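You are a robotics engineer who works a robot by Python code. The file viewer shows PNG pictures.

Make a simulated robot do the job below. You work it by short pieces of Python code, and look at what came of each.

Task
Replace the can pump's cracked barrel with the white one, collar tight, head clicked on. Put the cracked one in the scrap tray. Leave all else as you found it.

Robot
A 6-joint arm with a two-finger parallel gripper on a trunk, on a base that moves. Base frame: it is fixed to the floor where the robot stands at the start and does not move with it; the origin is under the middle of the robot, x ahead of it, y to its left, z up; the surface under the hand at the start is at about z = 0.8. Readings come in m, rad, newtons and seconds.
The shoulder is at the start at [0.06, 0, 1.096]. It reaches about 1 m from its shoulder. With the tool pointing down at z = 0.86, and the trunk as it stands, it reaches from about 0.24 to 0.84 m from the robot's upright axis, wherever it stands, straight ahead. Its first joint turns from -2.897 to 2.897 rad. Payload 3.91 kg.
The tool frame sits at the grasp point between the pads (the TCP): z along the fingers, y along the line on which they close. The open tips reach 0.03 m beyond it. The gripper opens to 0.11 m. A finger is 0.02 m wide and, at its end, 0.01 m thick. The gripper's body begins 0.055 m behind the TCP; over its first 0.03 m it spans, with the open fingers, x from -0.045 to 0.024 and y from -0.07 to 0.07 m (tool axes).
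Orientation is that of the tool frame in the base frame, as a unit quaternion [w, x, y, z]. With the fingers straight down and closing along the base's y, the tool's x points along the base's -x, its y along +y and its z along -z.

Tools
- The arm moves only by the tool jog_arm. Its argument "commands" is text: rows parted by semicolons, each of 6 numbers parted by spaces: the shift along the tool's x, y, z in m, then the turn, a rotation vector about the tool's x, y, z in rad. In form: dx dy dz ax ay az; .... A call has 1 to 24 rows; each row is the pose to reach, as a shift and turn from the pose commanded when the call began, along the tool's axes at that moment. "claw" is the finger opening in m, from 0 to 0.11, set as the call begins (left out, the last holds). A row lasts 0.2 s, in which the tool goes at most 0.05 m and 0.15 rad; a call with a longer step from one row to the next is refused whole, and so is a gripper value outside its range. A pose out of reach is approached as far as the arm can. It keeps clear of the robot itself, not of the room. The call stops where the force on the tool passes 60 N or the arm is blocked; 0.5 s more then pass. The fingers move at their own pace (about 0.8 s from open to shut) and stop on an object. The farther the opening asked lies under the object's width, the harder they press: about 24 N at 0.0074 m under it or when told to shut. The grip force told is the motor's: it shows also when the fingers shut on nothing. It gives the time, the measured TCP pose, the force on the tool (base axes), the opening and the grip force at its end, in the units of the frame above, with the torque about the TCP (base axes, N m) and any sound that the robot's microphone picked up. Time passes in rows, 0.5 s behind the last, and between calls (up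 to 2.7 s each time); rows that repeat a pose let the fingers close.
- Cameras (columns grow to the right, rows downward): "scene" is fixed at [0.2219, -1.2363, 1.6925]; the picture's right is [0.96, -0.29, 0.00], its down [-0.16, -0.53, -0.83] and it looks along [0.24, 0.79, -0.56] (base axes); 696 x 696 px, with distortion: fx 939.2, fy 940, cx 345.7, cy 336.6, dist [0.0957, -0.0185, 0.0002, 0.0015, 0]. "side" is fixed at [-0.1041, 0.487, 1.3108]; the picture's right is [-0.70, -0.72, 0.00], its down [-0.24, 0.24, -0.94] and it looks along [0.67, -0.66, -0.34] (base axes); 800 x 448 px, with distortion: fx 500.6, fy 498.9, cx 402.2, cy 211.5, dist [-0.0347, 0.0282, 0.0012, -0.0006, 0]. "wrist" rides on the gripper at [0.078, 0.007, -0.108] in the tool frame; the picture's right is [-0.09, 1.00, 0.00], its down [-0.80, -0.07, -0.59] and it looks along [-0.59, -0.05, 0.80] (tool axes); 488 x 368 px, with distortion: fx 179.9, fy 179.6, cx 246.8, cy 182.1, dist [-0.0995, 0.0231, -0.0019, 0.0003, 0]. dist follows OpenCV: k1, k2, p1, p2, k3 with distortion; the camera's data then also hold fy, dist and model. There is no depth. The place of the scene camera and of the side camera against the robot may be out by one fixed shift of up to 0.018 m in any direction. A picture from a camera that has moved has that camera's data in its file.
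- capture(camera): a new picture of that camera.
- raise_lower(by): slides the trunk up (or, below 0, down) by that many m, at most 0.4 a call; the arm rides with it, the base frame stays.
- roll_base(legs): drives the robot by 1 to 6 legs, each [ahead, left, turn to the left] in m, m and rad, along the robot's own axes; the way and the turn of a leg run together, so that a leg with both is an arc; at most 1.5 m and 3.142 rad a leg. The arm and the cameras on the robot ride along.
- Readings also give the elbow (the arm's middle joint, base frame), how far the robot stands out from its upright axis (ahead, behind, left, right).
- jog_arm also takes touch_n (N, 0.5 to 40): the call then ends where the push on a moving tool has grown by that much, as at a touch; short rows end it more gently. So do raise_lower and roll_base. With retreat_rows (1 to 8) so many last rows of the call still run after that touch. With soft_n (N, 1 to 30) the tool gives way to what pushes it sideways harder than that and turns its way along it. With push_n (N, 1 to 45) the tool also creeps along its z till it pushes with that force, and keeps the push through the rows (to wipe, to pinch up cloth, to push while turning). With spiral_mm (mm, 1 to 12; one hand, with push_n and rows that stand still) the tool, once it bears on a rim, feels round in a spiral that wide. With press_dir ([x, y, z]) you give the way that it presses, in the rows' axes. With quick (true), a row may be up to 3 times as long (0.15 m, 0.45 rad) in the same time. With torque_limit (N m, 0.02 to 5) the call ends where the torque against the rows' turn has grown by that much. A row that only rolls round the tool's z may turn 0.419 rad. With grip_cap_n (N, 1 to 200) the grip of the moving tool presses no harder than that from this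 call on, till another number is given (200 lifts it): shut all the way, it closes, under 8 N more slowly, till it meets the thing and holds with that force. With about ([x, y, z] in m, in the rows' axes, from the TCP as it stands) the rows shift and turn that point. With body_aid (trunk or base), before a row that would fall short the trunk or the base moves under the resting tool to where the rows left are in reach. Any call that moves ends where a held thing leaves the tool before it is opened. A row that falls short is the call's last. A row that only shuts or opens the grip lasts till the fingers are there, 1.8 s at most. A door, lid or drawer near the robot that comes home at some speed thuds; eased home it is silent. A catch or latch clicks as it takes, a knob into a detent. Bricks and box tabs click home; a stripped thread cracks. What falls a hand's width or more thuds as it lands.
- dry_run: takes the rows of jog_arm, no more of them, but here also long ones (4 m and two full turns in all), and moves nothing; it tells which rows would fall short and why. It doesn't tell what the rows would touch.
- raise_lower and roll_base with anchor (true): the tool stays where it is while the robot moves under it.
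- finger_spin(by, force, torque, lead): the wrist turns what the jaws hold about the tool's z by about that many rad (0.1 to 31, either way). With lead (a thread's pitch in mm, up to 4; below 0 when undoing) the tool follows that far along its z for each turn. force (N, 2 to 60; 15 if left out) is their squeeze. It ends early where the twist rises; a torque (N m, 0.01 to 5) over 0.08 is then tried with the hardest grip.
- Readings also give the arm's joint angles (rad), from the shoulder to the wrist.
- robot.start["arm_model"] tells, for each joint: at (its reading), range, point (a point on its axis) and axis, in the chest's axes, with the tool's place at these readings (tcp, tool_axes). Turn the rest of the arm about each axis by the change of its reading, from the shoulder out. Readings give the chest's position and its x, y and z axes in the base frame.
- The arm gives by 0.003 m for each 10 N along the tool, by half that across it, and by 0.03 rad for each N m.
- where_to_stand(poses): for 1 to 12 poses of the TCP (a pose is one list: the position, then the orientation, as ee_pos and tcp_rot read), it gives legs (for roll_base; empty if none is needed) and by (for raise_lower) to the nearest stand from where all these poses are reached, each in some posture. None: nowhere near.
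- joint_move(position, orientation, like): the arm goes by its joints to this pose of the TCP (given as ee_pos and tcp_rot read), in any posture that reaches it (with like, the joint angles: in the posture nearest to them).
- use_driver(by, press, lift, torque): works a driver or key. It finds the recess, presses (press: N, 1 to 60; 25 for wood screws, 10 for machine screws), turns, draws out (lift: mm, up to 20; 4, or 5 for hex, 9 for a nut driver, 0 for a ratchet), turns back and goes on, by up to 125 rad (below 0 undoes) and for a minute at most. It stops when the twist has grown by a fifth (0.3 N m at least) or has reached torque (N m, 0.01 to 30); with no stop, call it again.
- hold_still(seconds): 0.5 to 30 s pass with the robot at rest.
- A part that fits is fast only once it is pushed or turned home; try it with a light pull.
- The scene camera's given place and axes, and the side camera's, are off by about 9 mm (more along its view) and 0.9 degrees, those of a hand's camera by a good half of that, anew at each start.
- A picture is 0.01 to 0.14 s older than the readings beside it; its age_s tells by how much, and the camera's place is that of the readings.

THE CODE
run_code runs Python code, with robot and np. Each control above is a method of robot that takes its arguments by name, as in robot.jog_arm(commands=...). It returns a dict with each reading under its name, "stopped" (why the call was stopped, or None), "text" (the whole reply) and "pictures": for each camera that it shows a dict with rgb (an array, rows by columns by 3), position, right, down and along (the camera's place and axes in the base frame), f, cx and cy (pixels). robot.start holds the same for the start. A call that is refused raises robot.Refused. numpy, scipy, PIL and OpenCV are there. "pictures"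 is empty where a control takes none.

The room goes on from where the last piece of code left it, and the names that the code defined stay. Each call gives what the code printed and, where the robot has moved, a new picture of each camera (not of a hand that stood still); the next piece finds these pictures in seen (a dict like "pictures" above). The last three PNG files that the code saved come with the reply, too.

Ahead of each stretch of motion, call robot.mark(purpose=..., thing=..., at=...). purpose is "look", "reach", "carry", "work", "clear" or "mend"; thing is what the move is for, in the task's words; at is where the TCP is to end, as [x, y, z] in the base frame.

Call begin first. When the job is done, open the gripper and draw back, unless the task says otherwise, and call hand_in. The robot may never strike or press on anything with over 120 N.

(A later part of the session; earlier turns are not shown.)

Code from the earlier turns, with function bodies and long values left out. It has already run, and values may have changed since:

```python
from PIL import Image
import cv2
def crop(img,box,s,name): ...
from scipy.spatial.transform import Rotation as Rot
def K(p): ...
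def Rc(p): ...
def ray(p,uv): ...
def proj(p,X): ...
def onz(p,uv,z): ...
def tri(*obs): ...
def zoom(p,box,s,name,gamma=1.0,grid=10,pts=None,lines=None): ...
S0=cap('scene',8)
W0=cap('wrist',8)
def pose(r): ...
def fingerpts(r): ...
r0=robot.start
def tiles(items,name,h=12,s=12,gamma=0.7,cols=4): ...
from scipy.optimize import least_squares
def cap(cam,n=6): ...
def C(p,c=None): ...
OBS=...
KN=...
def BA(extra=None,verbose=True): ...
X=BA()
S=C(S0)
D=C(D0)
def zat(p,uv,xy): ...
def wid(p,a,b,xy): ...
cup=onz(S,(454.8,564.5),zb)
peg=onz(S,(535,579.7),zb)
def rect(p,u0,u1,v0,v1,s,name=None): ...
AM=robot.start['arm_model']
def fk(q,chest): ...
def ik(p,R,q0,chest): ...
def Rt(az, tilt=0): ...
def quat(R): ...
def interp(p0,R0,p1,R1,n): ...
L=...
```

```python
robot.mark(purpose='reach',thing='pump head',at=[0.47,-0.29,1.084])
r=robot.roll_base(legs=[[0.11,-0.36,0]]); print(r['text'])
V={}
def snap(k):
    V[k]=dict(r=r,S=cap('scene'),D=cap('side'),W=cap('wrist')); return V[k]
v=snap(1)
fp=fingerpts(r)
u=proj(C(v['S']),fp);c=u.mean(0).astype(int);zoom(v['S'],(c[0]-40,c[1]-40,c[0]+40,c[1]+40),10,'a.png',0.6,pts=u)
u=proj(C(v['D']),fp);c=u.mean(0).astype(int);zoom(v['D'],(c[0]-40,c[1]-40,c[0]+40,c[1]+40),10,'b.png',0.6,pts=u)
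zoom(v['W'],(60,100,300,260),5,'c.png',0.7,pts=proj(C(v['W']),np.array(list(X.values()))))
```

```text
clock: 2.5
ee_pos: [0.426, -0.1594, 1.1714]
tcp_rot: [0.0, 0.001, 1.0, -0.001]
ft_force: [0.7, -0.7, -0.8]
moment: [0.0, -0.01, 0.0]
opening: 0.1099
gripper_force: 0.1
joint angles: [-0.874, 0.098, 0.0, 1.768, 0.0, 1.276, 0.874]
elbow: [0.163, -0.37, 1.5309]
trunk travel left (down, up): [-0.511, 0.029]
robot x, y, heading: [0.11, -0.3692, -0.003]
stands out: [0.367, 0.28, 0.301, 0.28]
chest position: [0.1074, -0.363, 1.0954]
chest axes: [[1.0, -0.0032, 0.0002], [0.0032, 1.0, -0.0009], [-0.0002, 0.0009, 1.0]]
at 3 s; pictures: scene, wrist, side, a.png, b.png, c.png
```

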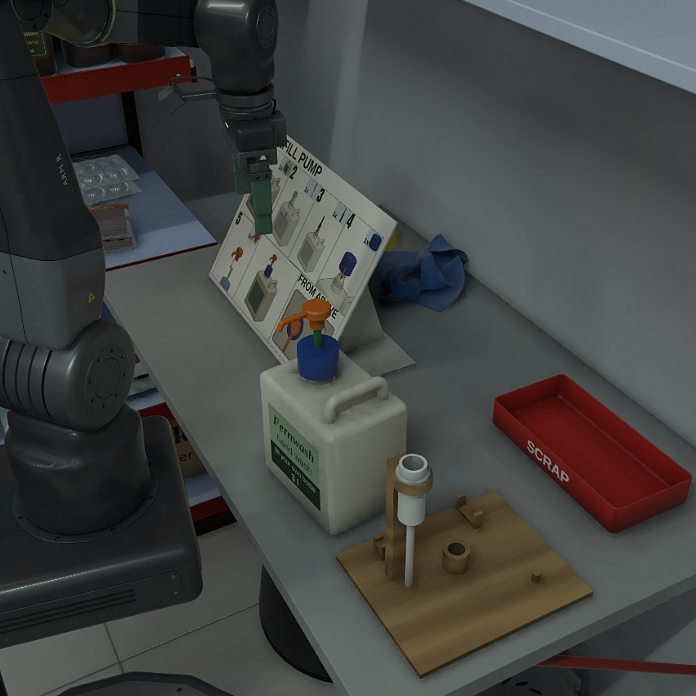

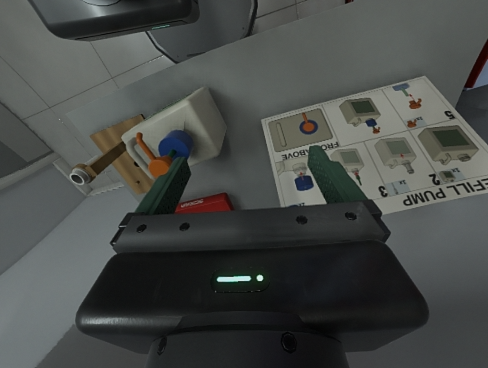

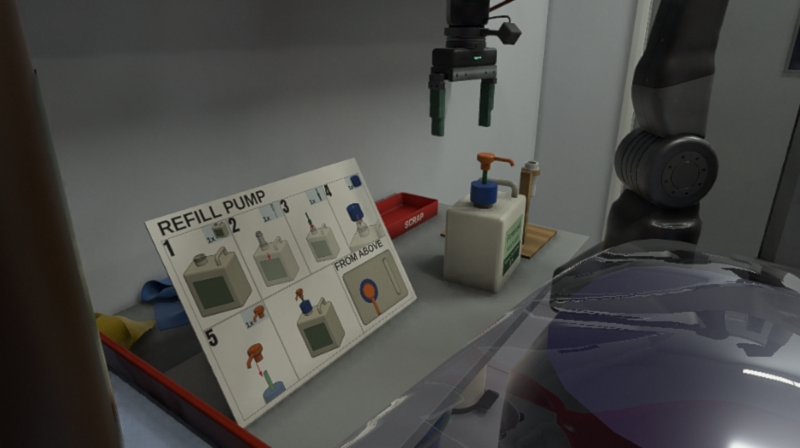

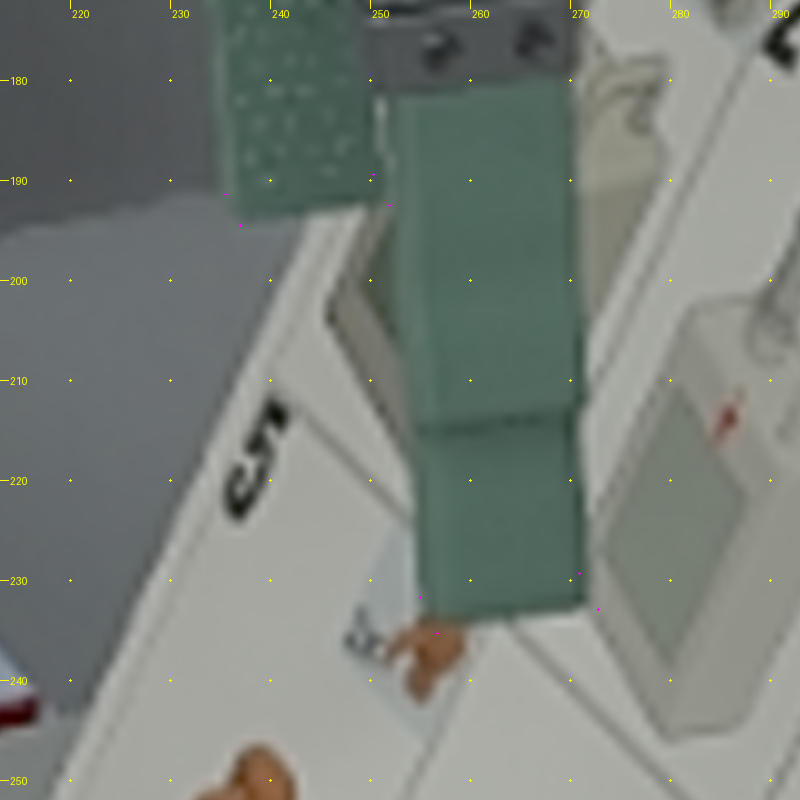

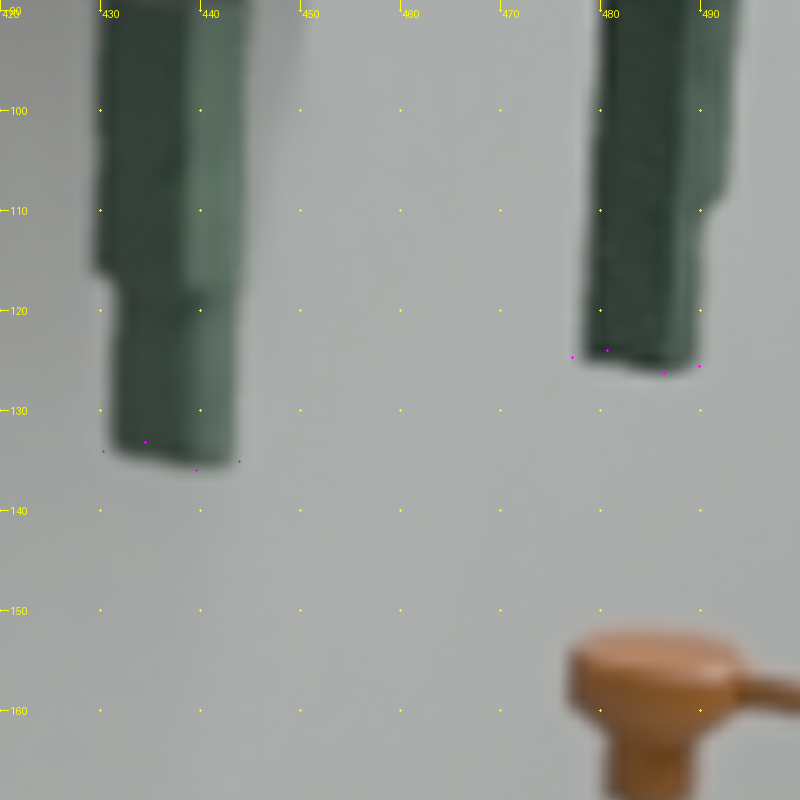

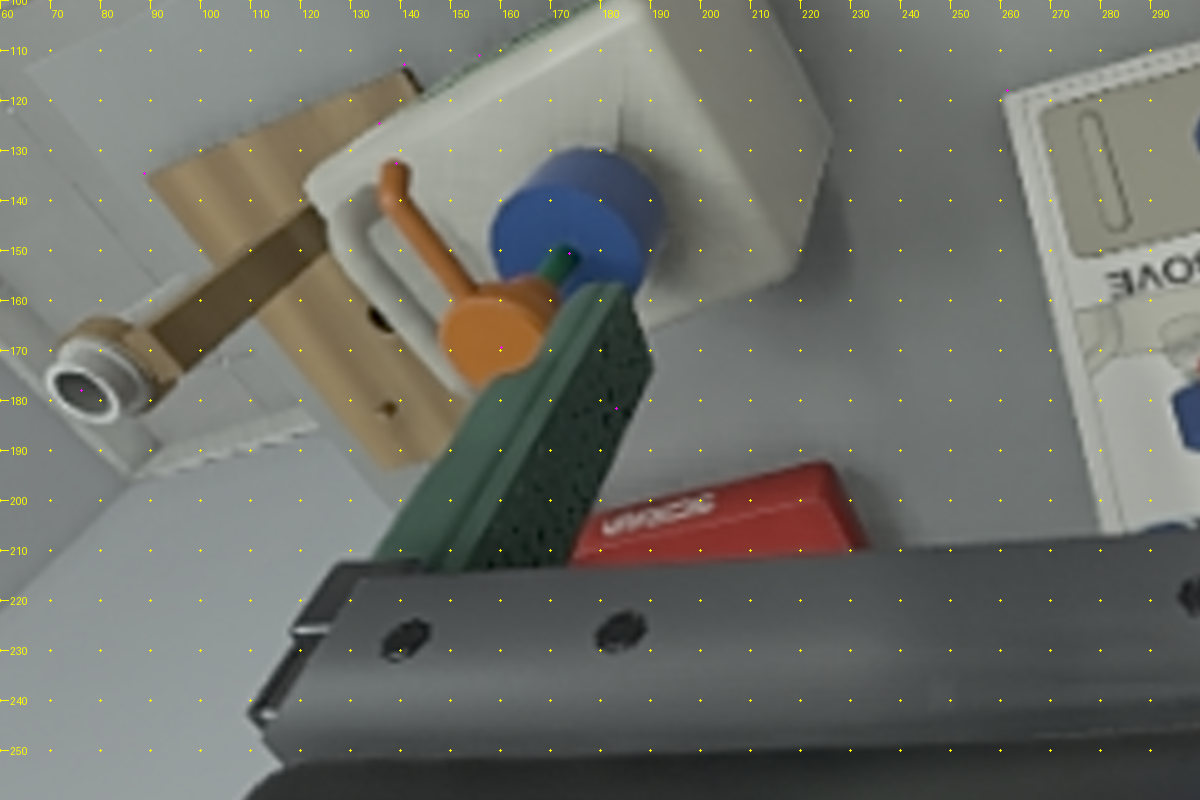

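```python
from scipy.interpolate import PchipInterpolator
def rows(ps,base=None):
    p0,R0=pose(r) if base is None else base
    return '; '.join(' '.join('%.5f'%x for x in np.r_[R0.T@(np.array(p)-p0),Rot.from_matrix(R0.T@R).as_rotvec()]) for p,R in ps)
def path(wps,v=0.035,w=0.11,base=None,blend=0.03,nmin=2):
    p0,R0=pose(r) if base is None else base
    Wp=[(p0,R0)]
    for a in wps:
        Wp.append((np.array(a[0],float),a[1] if a[1] is not None else Wp[-1][1]))
    Y=[np.r_[p,Rot.from_matrix(R0.T@R).as_rotvec()] for p,R in Wp]
    pts=[Y[0]]
    for i in range(1,len(Y)-1):
        a,b,c=Y[i-1:i+2]; la=max(np.linalg.norm((a-b)[:3]),1e-6);lc=max(np.linalg.norm((c-b)[:3]),1e-6)
        A=b+(a-b)*min(.5,blend/la);B=b+(c-b)*min(.5,blend/lc)
        pts+=list(np.linspace(pts[-1],A,20)[1:])
        pts+=[(1-t)**2*A+2*t*(1-t)*b+t*t*B for t in np.linspace(0,1,20)[1:]]
    pts+=list(np.linspace(pts[-1],Y[-1],20)[1:]); pts=np.array(pts); d=np.diff(pts,axis=0)
    s=np.r_[0,np.cumsum(np.maximum(np.linalg.norm(d[:,:3],axis=1)/v,np.linalg.norm(d[:,3:],axis=1)/w)+1e-9)]
    n=max(nmin,int(np.ceil(s[-1]+1.6)))
    sp=np.ones(n); 
    if n>=4: sp[[0,-1]]=.45; sp[[1,-2]]=.8
    u=np.cumsum(sp)/sp.sum()*s[-1]
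    Z=np.array([np.interp(u,s,pts[:,k]) for k in range(6)]).T
    return [(z[:3],R0@Rot.from_rotvec(z[3:]).as_matrix()) for z in Z]
def brief(r):
    p,R=pose(r)
    print('t',r['clock'],'p',p,'zaxis',R[:,2],'az %.1f'%(np.degrees(np.arctan2(R[1,0],R[0,0]))%360),'F',r['ft_force'],'M',r['moment'],'open',r['opening'],r['gripper_force'],'stop',r['stopped'])
    std=('clock','ee_pos','tcp_rot','ft_force','moment','opening','gripper_force','joint angles','elbow','trunk travel','robot x','stands out','chest')
    for l in r['text'].split('\n'):
        if not l.startswith(std): print('   >',l)
def jog(ps,**k):
    global r
    r=robot.jog_arm(commands=rows(ps),**k); brief(r); return r
def go(wps,v=0.035,w=0.11,blend=0.03,**k): return jog(path(wps,v,w,blend=blend),**k)
def raw(cmd,**k):
    global r
    r=robot.jog_arm(commands=cmd,**k); brief(r); return r
def still(n): return '; '.join(['0 0 0 0 0 0']*n)
print(r['tcp_rot'],r['ee_pos'])
v1=V[1]
KN+=[(v1['S'],fp[2:4].mean(0),(263.9,233.4),.5),(v1['S'],fp[4:6].mean(0),(244,193.3),.5),
     (v1['D'],fp[0:4].mean(0),(483.9,125.3),.4),(v1['D'],fp[4:8].mean(0),(437.2,134.6),.4)]
for n,uv in dict(b1=(140,113.6),b2=(88.8,135.2),white=(76.4,178.2),cBR=(260.6,118.8),col=(173.6,151.2),head=(158.2,168.6)).items(): OBS[n].append((v1['W'],uv))
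X=BA(verbose=False);print(X['head'],X['col'],X['white'])
go([([X['head'][0],X['head'][1],1.15],Rt(198)),([X['head'][0],X['head'][1],1.118],None)],claw=0.06)
v=snap(2)
fp=fingerpts(r)
u=proj(C(v['S']),fp);c=u.mean(0).astype(int);zoom(v['S'],(c[0]-40,c[1]-30,c[0]+40,c[1]+50),10,'a.png',0.6,pts=u)
u=proj(C(v['D']),fp);c=u.mean(0).astype(int);zoom(v['D'],(c[0]-40,c[1]-30,c[0]+40,c[1]+50),10,'b.png',0.6,pts=u)
zoom(v['W'],(60,50,300,220),5,'c.png',0.7,pts=proj(C(v['W']),np.array(list(X.values()))))
```

```text
[0.0, 0.001, 1.0, -0.001] [0.426, -0.1594, 1.1714]
head wrist [1.2854 1.2028]
kn wrist (190.5, 175) [ 0.2153 -1.119 ]
kn wrist (184.7, 156.5) [-0.0389 -0.9347]
kn wrist (307.3, 165.5) [-0.7048 -0.5204]
[ 0.4709 -0.2922  1.069 ] [ 0.4711 -0.2919  1.0097] [ 0.5117 -0.5278  1.0036]
t 4.3 p [ 0.4702 -0.2943  1.1183] zaxis [ 0.0017  0.0023 -1.    ] az 197.7 F [0.0, -0.3, 0.3] M [-0.01, 0.03, -0.02] open 0.0602 0.0 stop None
   > joints allow a turn about the tool's z of: [2.793, -3.142]
at 4 s; pictures: scene, wrist, side, a.png, b.png, c.png
```

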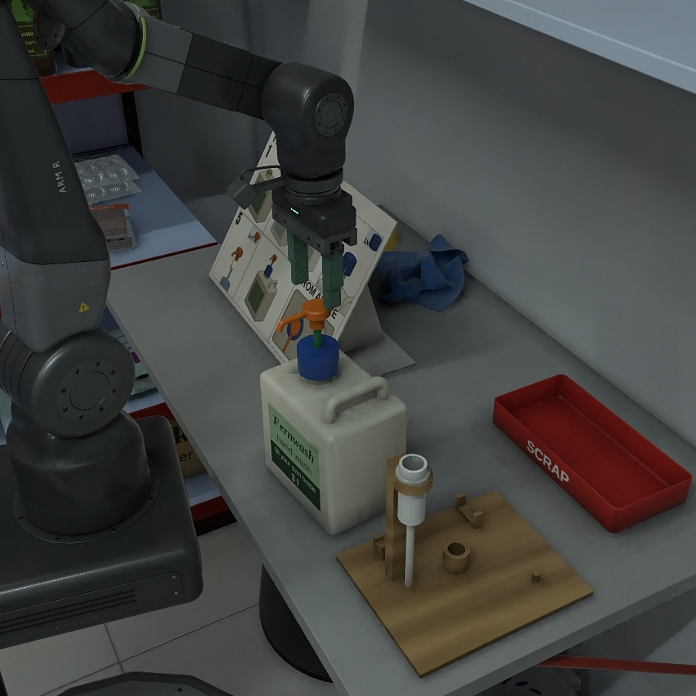

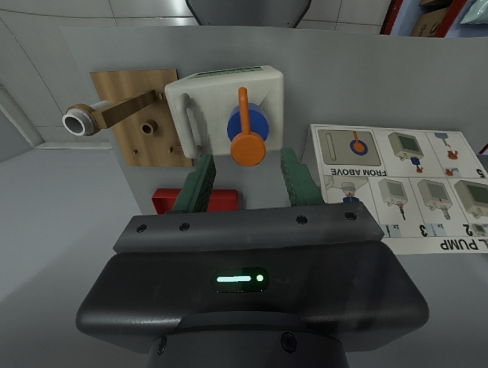

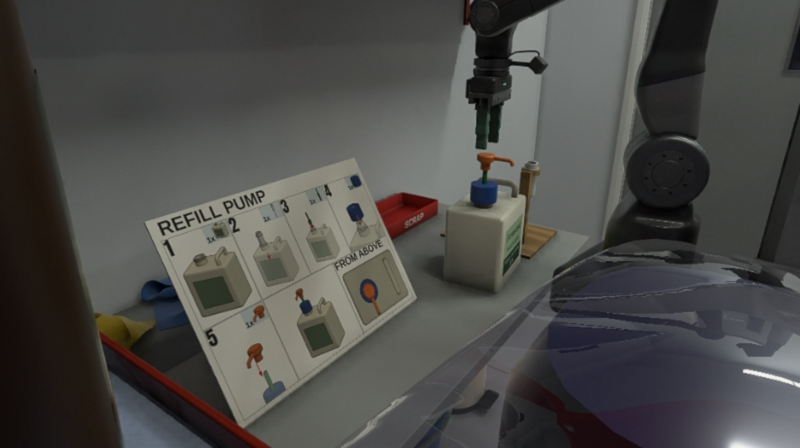

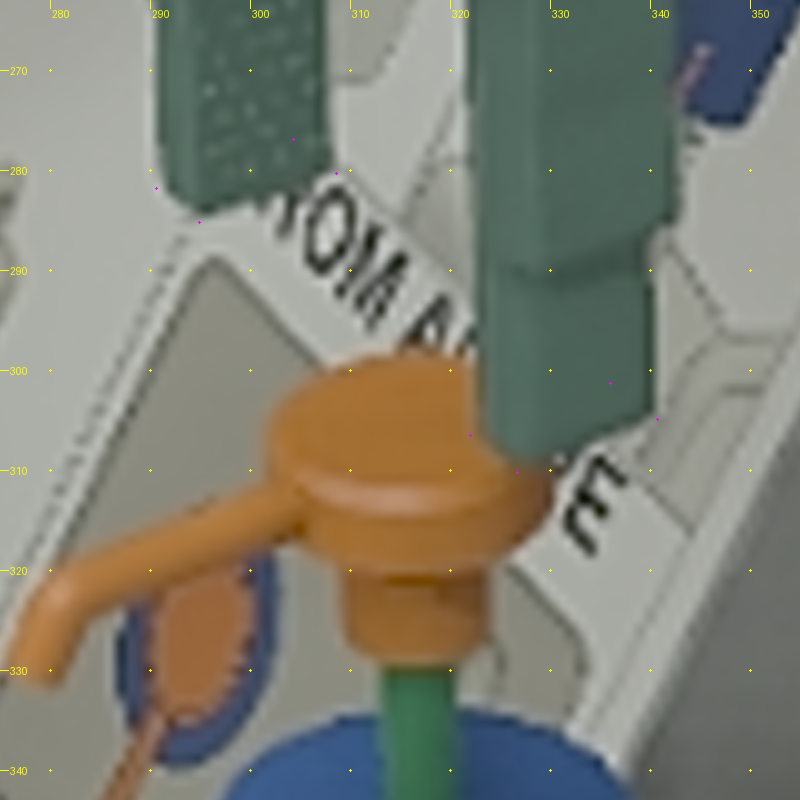

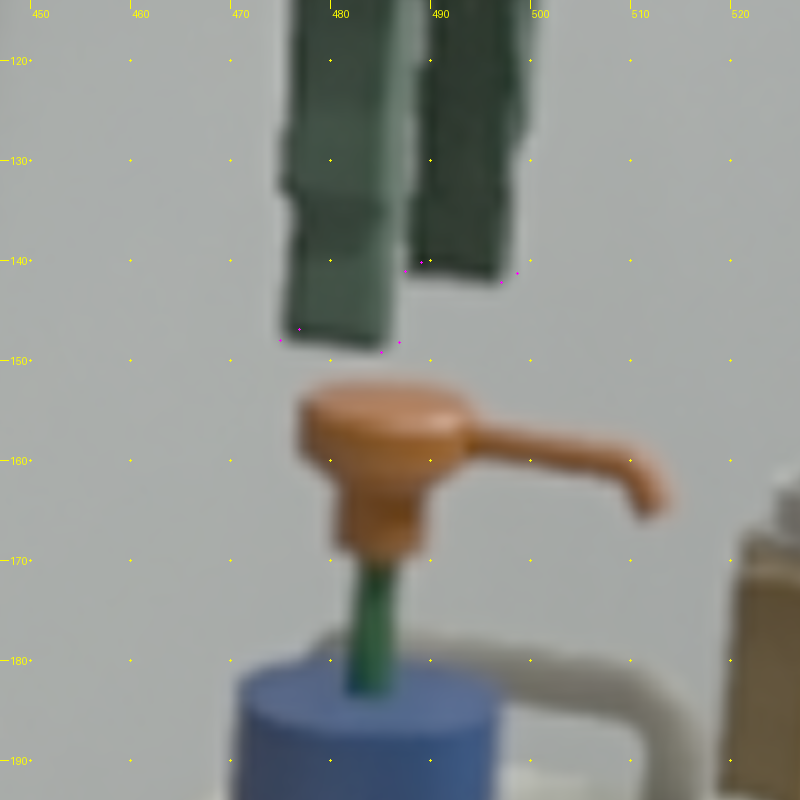

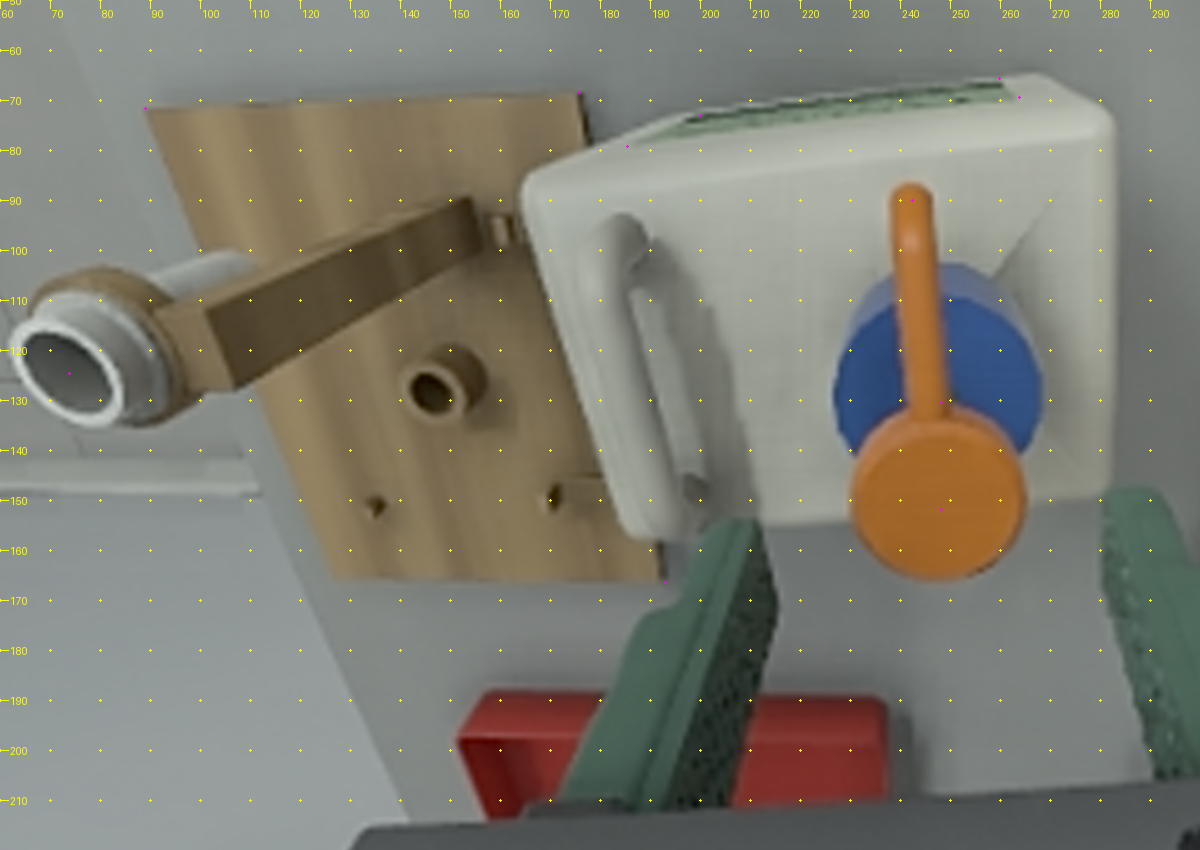

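```python
print(r['text'])
v2=V[2]
def wpose(p):
    # tool pose from a wrist picture's camera data
    Rw=Rc(p); U,_,Vv=np.linalg.svd(Rw); Rw=U@Vv
    R=Rw.T@RW0; return p['position']-R@PW0,R
p_,R_=pose(r0); RW0=Rc(W0)@R_; PW0=R_.T@(W0['position']-p_); print(RW0,PW0)
for k in(1,2):
    p_,R_=pose(V[k]['r']);print(Rc(V[k]['W'])@R_,R_.T@(V[k]['W']['position']-p_), V[k]['r']['pictures']['wrist']['position'] if V[k]['r']['pictures'] else None,V[k]['W']['position'])
Wc=C(v2['W'])
tiles([(v2['W'],x,proj(Wc,[cup,[*cup[:2],.8352],peg,[*peg[:2],.821]])) for x in [(146,128),(135,151),(74,124),(126,165),(192,165),(176,69),(89,72),(242,90)]],'a.png')
```

```text
clock: 4.3
ee_pos: [0.4702, -0.2943, 1.1183]
tcp_rot: [0.001, -0.154, 0.988, 0.001]
ft_force: [0.0, -0.3, 0.3]
moment: [-0.01, 0.03, -0.02]
opening: 0.0602
gripper_force: 0.0
joint angles: [-0.447, 0.12, 0.0, 1.913, 0.003, 1.105, 0.133]
elbow: [0.1711, -0.3637, 1.5303]
joints allow a turn about the tool's z of: [2.793, -3.142]
trunk travel left (down, up): [-0.511, 0.029]
robot x, y, heading: [0.11, -0.3693, -0.003]
stands out: [0.409, 0.28, 0.28, 0.28]
chest position: [0.1082, -0.364, 1.0964]
chest axes: [[1.0, -0.0032, -0.0003], [0.0032, 1.0, -0.0003], [0.0003, 0.0003, 1.0]]
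[[-0.091   0.9958 -0.0006]
 [-0.8004 -0.0735 -0.5951]
 [-0.5926 -0.0537  0.8037]] [ 0.0771  0.0073 -0.1084]
[[-0.0902  0.9959 -0.0014]
 [-0.8    -0.0733 -0.5954]
 [-0.5931 -0.0526  0.8034]] [ 0.0767  0.006  -0.1077] None [ 0.3493 -0.153   1.2791]
[[-0.0896  0.996  -0.0012]
 [-0.8008 -0.0727 -0.5946]
 [-0.5922 -0.0523  0.8041]] [ 0.0776  0.0073 -0.1085] None [ 0.3939 -0.3112  1.2266]
at 4 s; pictures: a.png
```

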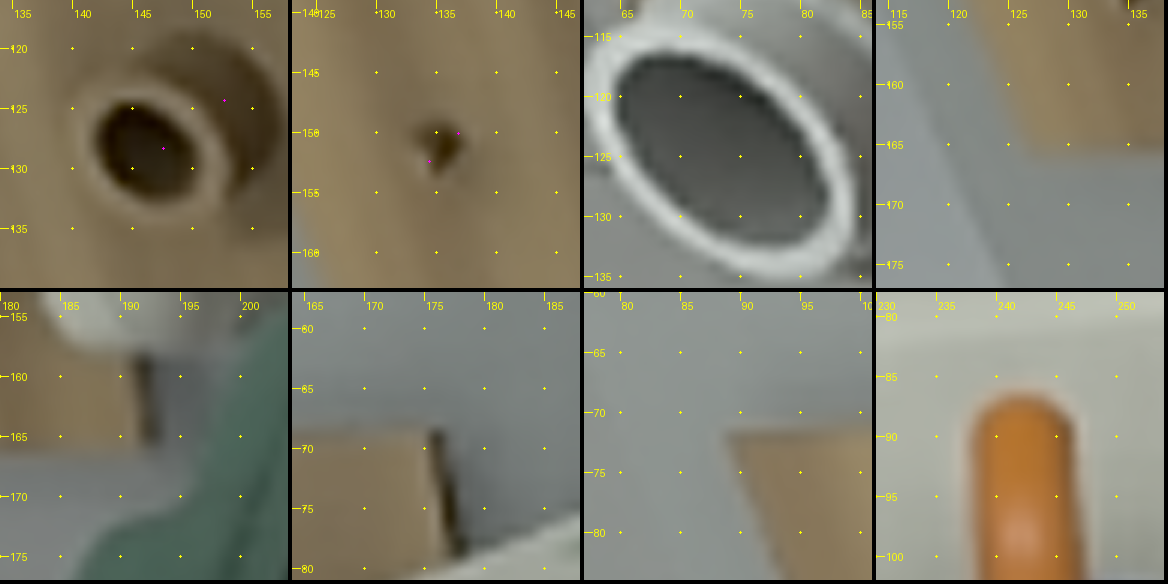

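```python
PW0=np.array([0.0775,0.0069,-0.1082])
RW0=np.mean([Rc(W0)@pose(r0)[1]]+[Rc(V[k]['W'])@pose(V[k]['r'])[1] for k in(1,2)],0);U,_,Vv=np.linalg.svd(RW0);RW0=U@Vv
def fuse(v):
    p1,R1=pose(v['r']);p2,R2=wpose(v['W']);p=(p1+p2)/2;R=Rot.from_matrix([R1,R2]).mean().as_matrix()
    v['p'],v['R']=p,R;v['dp']=p2-p1; w=v['W'];w['position']=p+R@PW0;w['right'],w['down'],w['along']=RW0@R.T
for k in(1,2): fuse(V[k])
def snap(k):
    V[k]=dict(r=r,S=cap('scene'),D=cap('side'),W=cap('wrist')); fuse(V[k]); print('fused',V[k]['p'],V[k]['dp']); return V[k]
fp=fingerpts(r)
KN+=[(v2['S'],fp[0:4].mean(0),(331.6,305.4),.5),(v2['S'],fp[4:8].mean(0),(299.6,280.8),.5),
     (v2['D'],fp[0:4].mean(0),(492.7,141.2),.4),(v2['D'],fp[4:8].mean(0),(480.6,148.0),.4)]
OBS['head'][-1]=OBS['head'][-1]+(1.0,)
OBS['b3']=[(S0,(592.8,591))];OBS['cup']=[(S0,(456,548.6))];OBS['peg']=[(S0,(536.2,572.3))]
for n,uv in dict(b1=(175.2,68.4),b2=(88.4,71.6),b3=(126.7,165.7),b4=(192,166.2),white=(73.7,124.5),head=(247.7,150.8),cup=(146.1,128.7),peg=(133.4,152.6)).items(): OBS[n].append((v2['W'],uv))
X=BA(lambda X:[(X['b3'][2]-X['b1'][2])/.0003,(X['cup'][2]-X['b1'][2]-.0274)/.001,(X['peg'][2]-X['b1'][2]-.0128)/.001])
```

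```text
head wrist [0.8855 1.2009]
kn side (274.7, 204.8) [ 0.8864 -0.192 ]
kn wrist (190.5, 175) [ 0.3118 -1.3451]
kn wrist (184.7, 156.5) [ 0.0597 -1.1449]
kn wrist (307.3, 165.5) [-0.8257 -0.8668]
scene [ 0.0044  0.0081  0.002   0.0051  0.0041 -0.0091] [0.002  0.0023 0.0032 0.002  0.0018 0.0016]
side [-0.0016  0.0064  0.0047  0.0108  0.0026  0.0078] [0.0014 0.0013 0.0021 0.0018 0.0018 0.0024]
wrist [ 0.0013 -0.0003 -0.0052  0.0022  0.0082 -0.    ] [0.0006 0.0007 0.0009 0.0024 0.0016 0.0014]
cTL [0.5633 0.3097 1.0635] [0.0011 0.0011 0.001 ]
cBL [0.4149 0.2798 0.8035] [0.0011 0.0011 0.0014]
cBR [ 0.4948 -0.1325  0.8036] [0.0012 0.0011 0.0014]
tab [0.2121 0.3548 0.7989] [0.0011 0.0015 0.0016]
b1 [ 0.4445 -0.4522  0.8054] [0.0008 0.0009 0.0011]
b2 [ 0.4834 -0.6431  0.8053] [0.0008 0.0012 0.0012]
b4 [ 0.6796 -0.4046  0.8055] [0.0012 0.0011 0.0011]
l1 [ 0.4041 -0.2842  0.9292] [0.0007 0.0009 0.0009]
l2 [ 0.4041 -0.2845  0.8288] [0.0007 0.0009 0.0012]
l3 [ 0.4408 -0.3968  0.8277] [0.0007 0.0009 0.0011]
l4 [ 0.441  -0.3969  0.9279] [0.0007 0.0009 0.0009]
head [ 0.4707 -0.2929  1.0687] [0.0005 0.0005 0.0006]
col [ 0.471  -0.2927  1.0093] [0.0005 0.0006 0.0006]
white [ 0.5116 -0.5291  1.003 ] [0.0006 0.0008 0.0007]
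spout [ 0.4184 -0.3099  1.0541] [0.0006 0.0011 0.0008]
b3 [ 0.7179 -0.5958  0.8055] [0.0014 0.0012 0.0012]
cup [ 0.579  -0.5115  0.8331] [0.001  0.001  0.0013]
peg [ 0.6612 -0.5612  0.8182] [0.0012 0.0011 0.0013]
at 4 s; pictures: none, as the robot has not moved
```

```python
AX=np.array([0.4708,-0.2928])
go([([*AX,1.083],Rt(198))],v=0.02)
raw(still(1),claw=0.0)
v=snap(3)
zoom(v['W'],(190,90,310,220),7,'a.png',0.7)
zoom(v['S'],(265,270,365,390),8,'b.png',0.7)
```

```text
t 5.5 p [ 0.4688 -0.292   1.0829] zaxis [ 0.0017  0.0023 -1.    ] az 198.2 F [0.1, -0.2, 0.7] M [-0.01, -0.03, -0.01] open 0.0602 0.0 stop None
   > joints allow a turn about the tool's z of: [2.793, -3.142]
t 6.8 p [ 0.4691 -0.292   1.0833] zaxis [ 0.0017  0.0023 -1.    ] az 198.2 F [-0.7, -0.1, 1.2] M [-0.04, -0.01, -0.03] open 0.0346 23.9 stop None
   > mean force: [-0.15, -0.1, 0.45]
   > joints allow a turn about the tool's z of: [2.793, -3.142]
fused [ 0.4692 -0.2924  1.083 ] [ 0.0003 -0.0009 -0.0005]
at 7 s; pictures: scene, wrist, side, a.png, b.png
```

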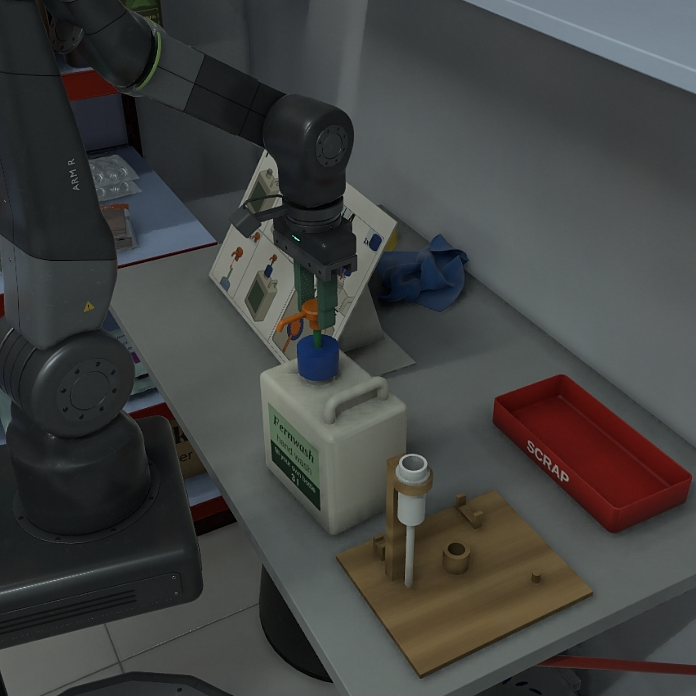

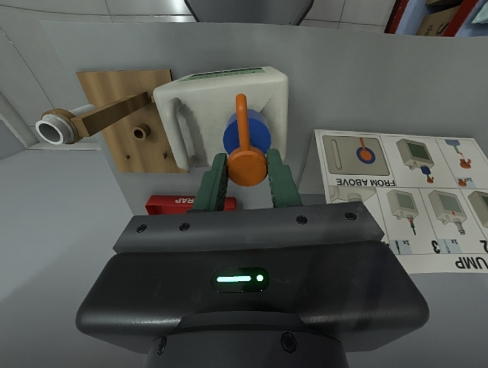

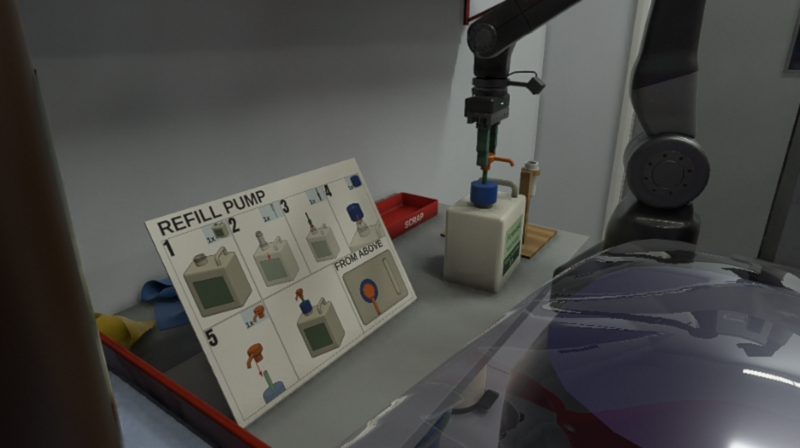

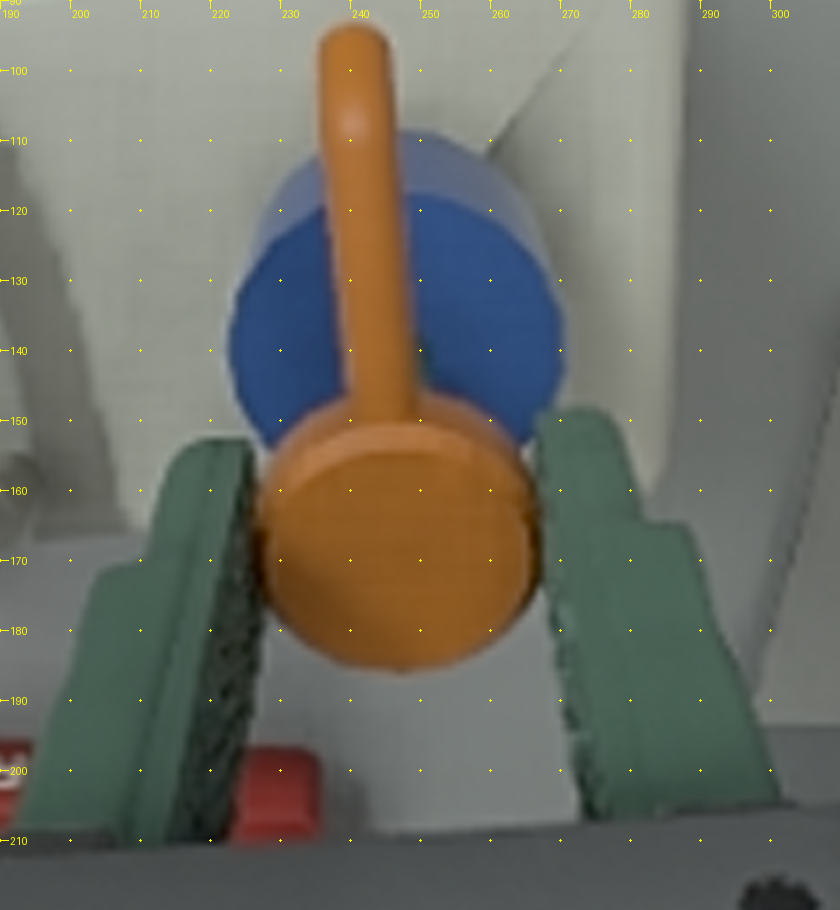

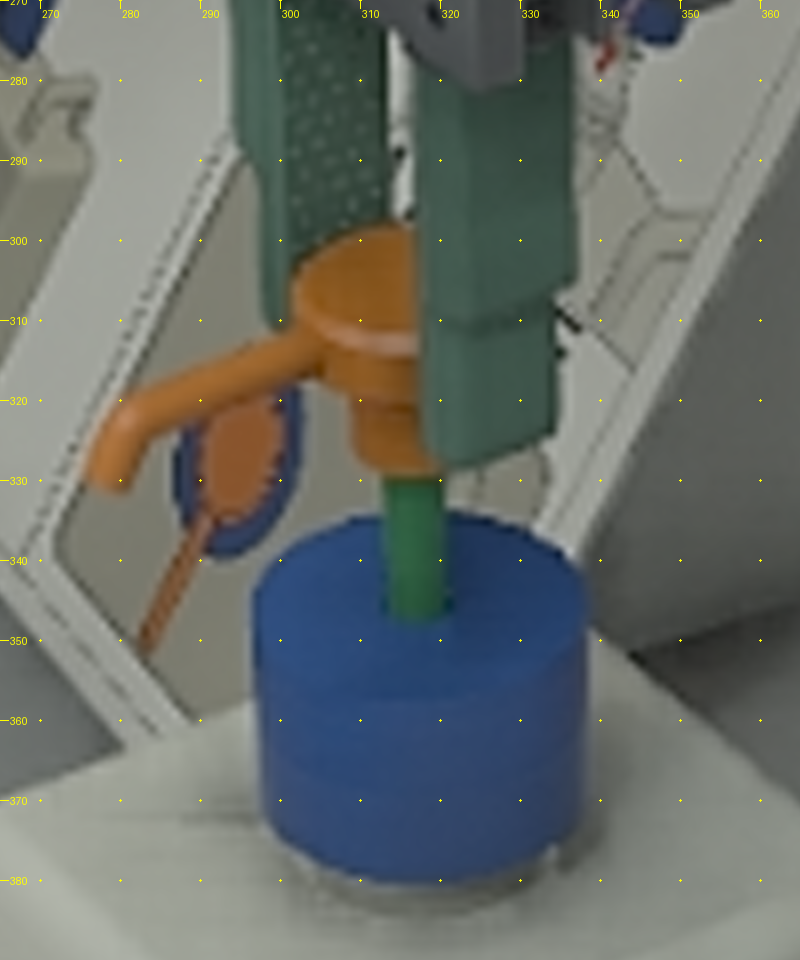

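```python
HEADGRIP=V[3]['p'].copy()
p,R=pose(r)
robot.mark(purpose='work',thing='pump head',at=list(p+[0,0,0.014]))
go([(p+[0,0,0.014],None)],v=0.002)
v=snap(4)
zoom(v['W'],(190,90,310,220),7,'a.png',0.7)
zoom(v['S'],(265,270,365,390),8,'b.png',0.7)
```

```text
t 8.8 p [ 0.4714 -0.2918  1.0953] zaxis [-0.0003  0.002  -1.    ] az 198.2 F [0.1, 0.1, -0.8] M [0.03, 0.01, 0.02] open 0.0346 23.8 stop None
   > joints allow a turn about the tool's z of: [2.793, -3.142]
   > heard: pop
fused [ 0.4711 -0.2918  1.0953] [-0.0007 -0.      0.    ]
at 9 s; pictures: scene, wrist, side, a.png, b.png
```

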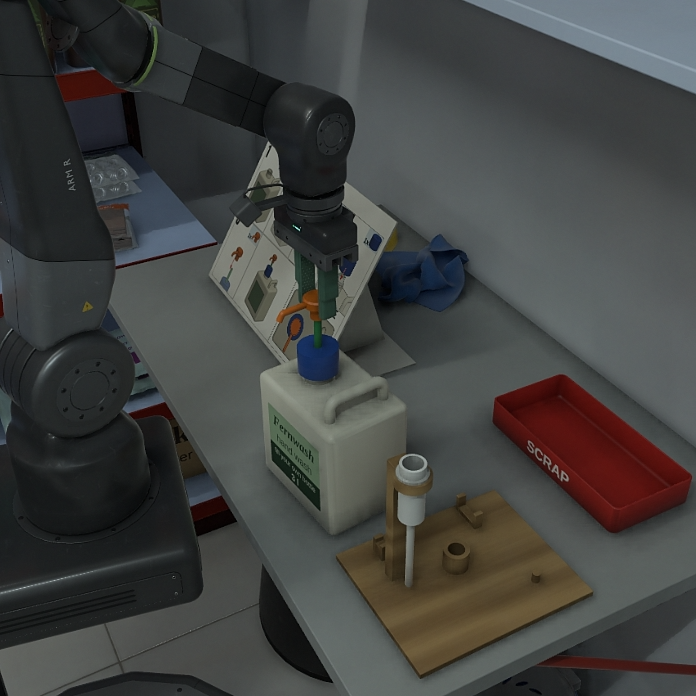

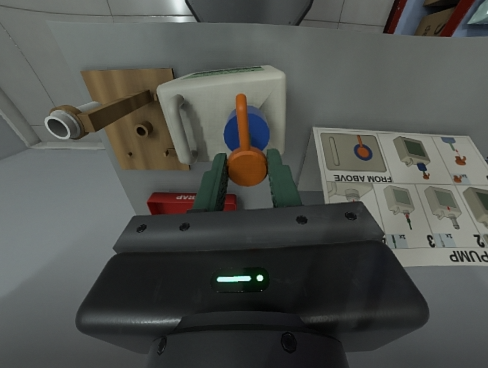

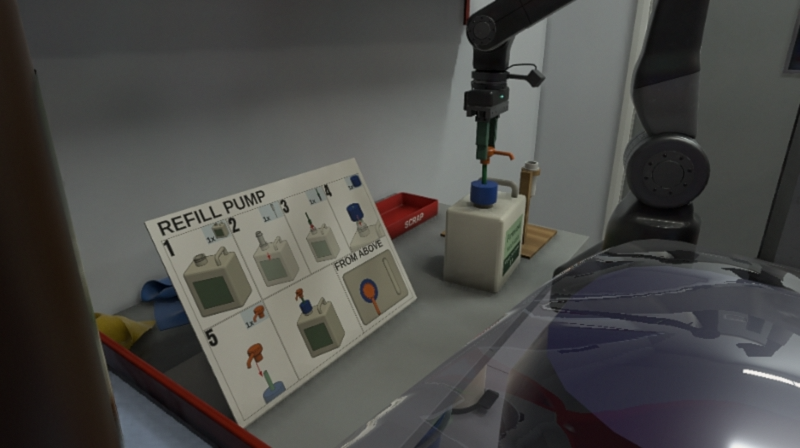

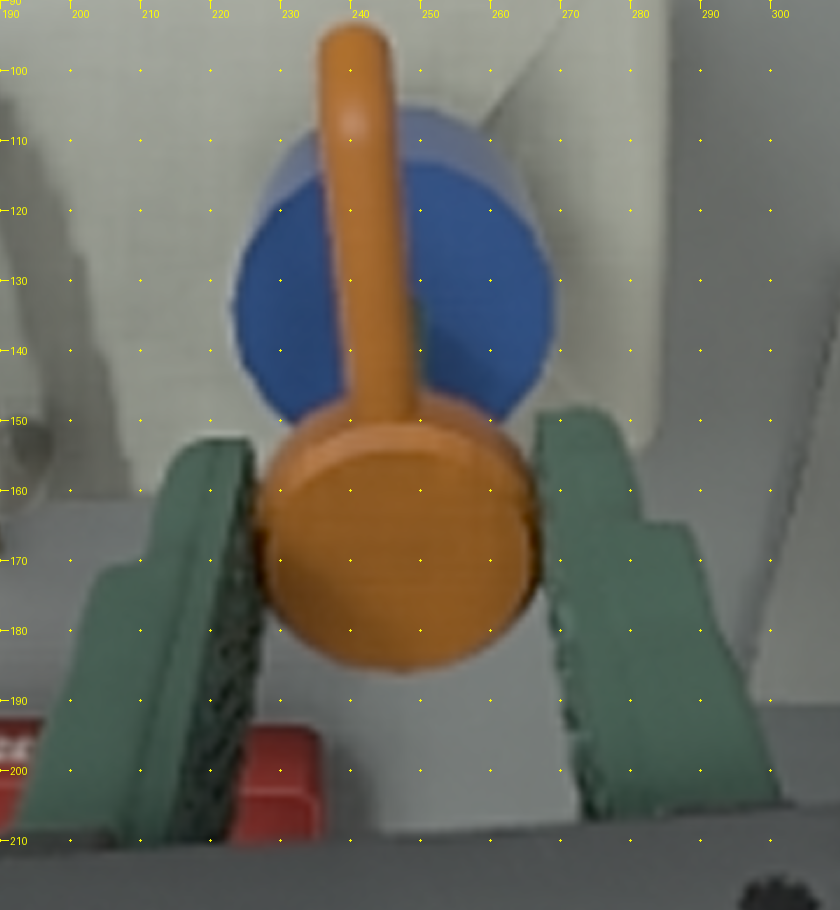

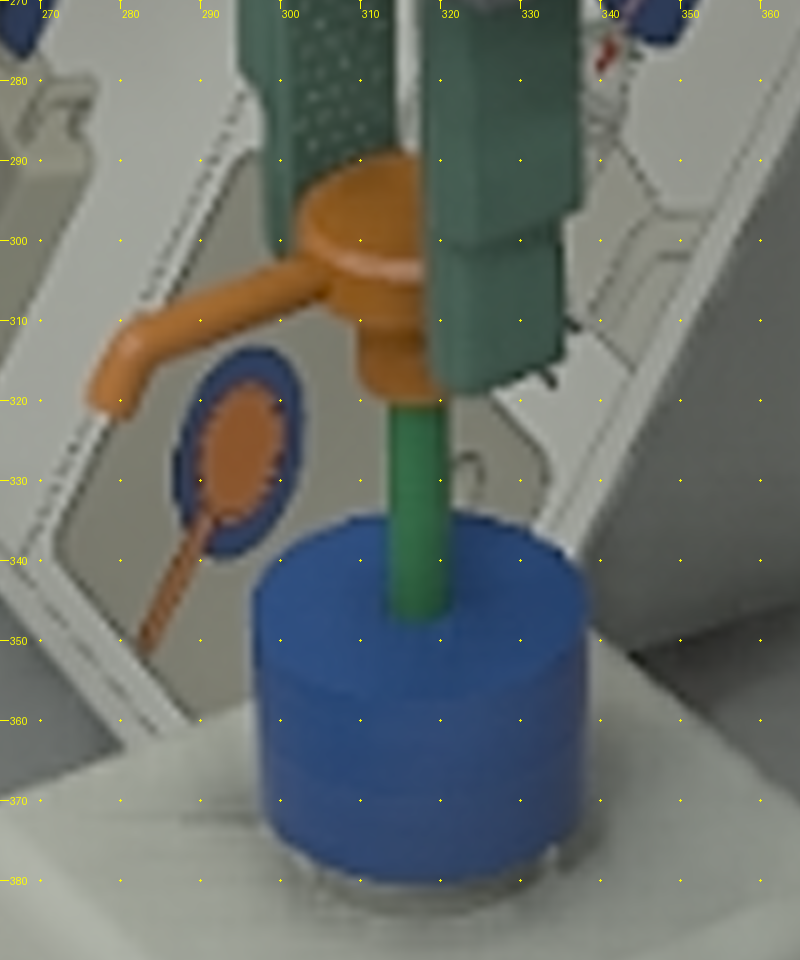

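```python
p,R=pose(r)
PEG=X['peg'].copy()
robot.mark(purpose='carry',thing='pump head',at=[PEG[0],PEG[1],0.85])
go([(p+[0,0,0.045],None),([PEG[0]-.001,PEG[1],1.08],Rt(198)),([PEG[0]-.001,PEG[1],0.878],None)],v=0.04,blend=0.06)
v=snap(5)
zoom(v['W'],(190,90,310,220),7,'a.png',0.7,pts=proj(C(v['W']),[PEG,PEG-[0,0,.0128]]))
zoom(v['S'],(485,510,575,600),11,'b.png',0.7,pts=proj(C(v['S']),[PEG,v['p']+[0.001,0,-.0435],*fingerpts(r)]))
zoom(v['W'],(150,0,400,220),5,'c.png',0.7,pts=proj(C(v['W']),np.array(list(X.values()))))
```

```text
t 13.0 p [ 0.659  -0.5622  0.8815] zaxis [-0.0023  0.0017 -1.    ] az 198.2 F [-0.8, 0.7, -0.2] M [-0.02, -0.02, 0.0] open 0.0346 24.9 stop None
   > joints allow a turn about the tool's z of: [3.491, -2.443]
fused [ 0.6595 -0.5631  0.882 ] [ 0.0009 -0.0018  0.001 ]
at 13 s; pictures: scene, wrist, side, a.png, b.png, c.png
```

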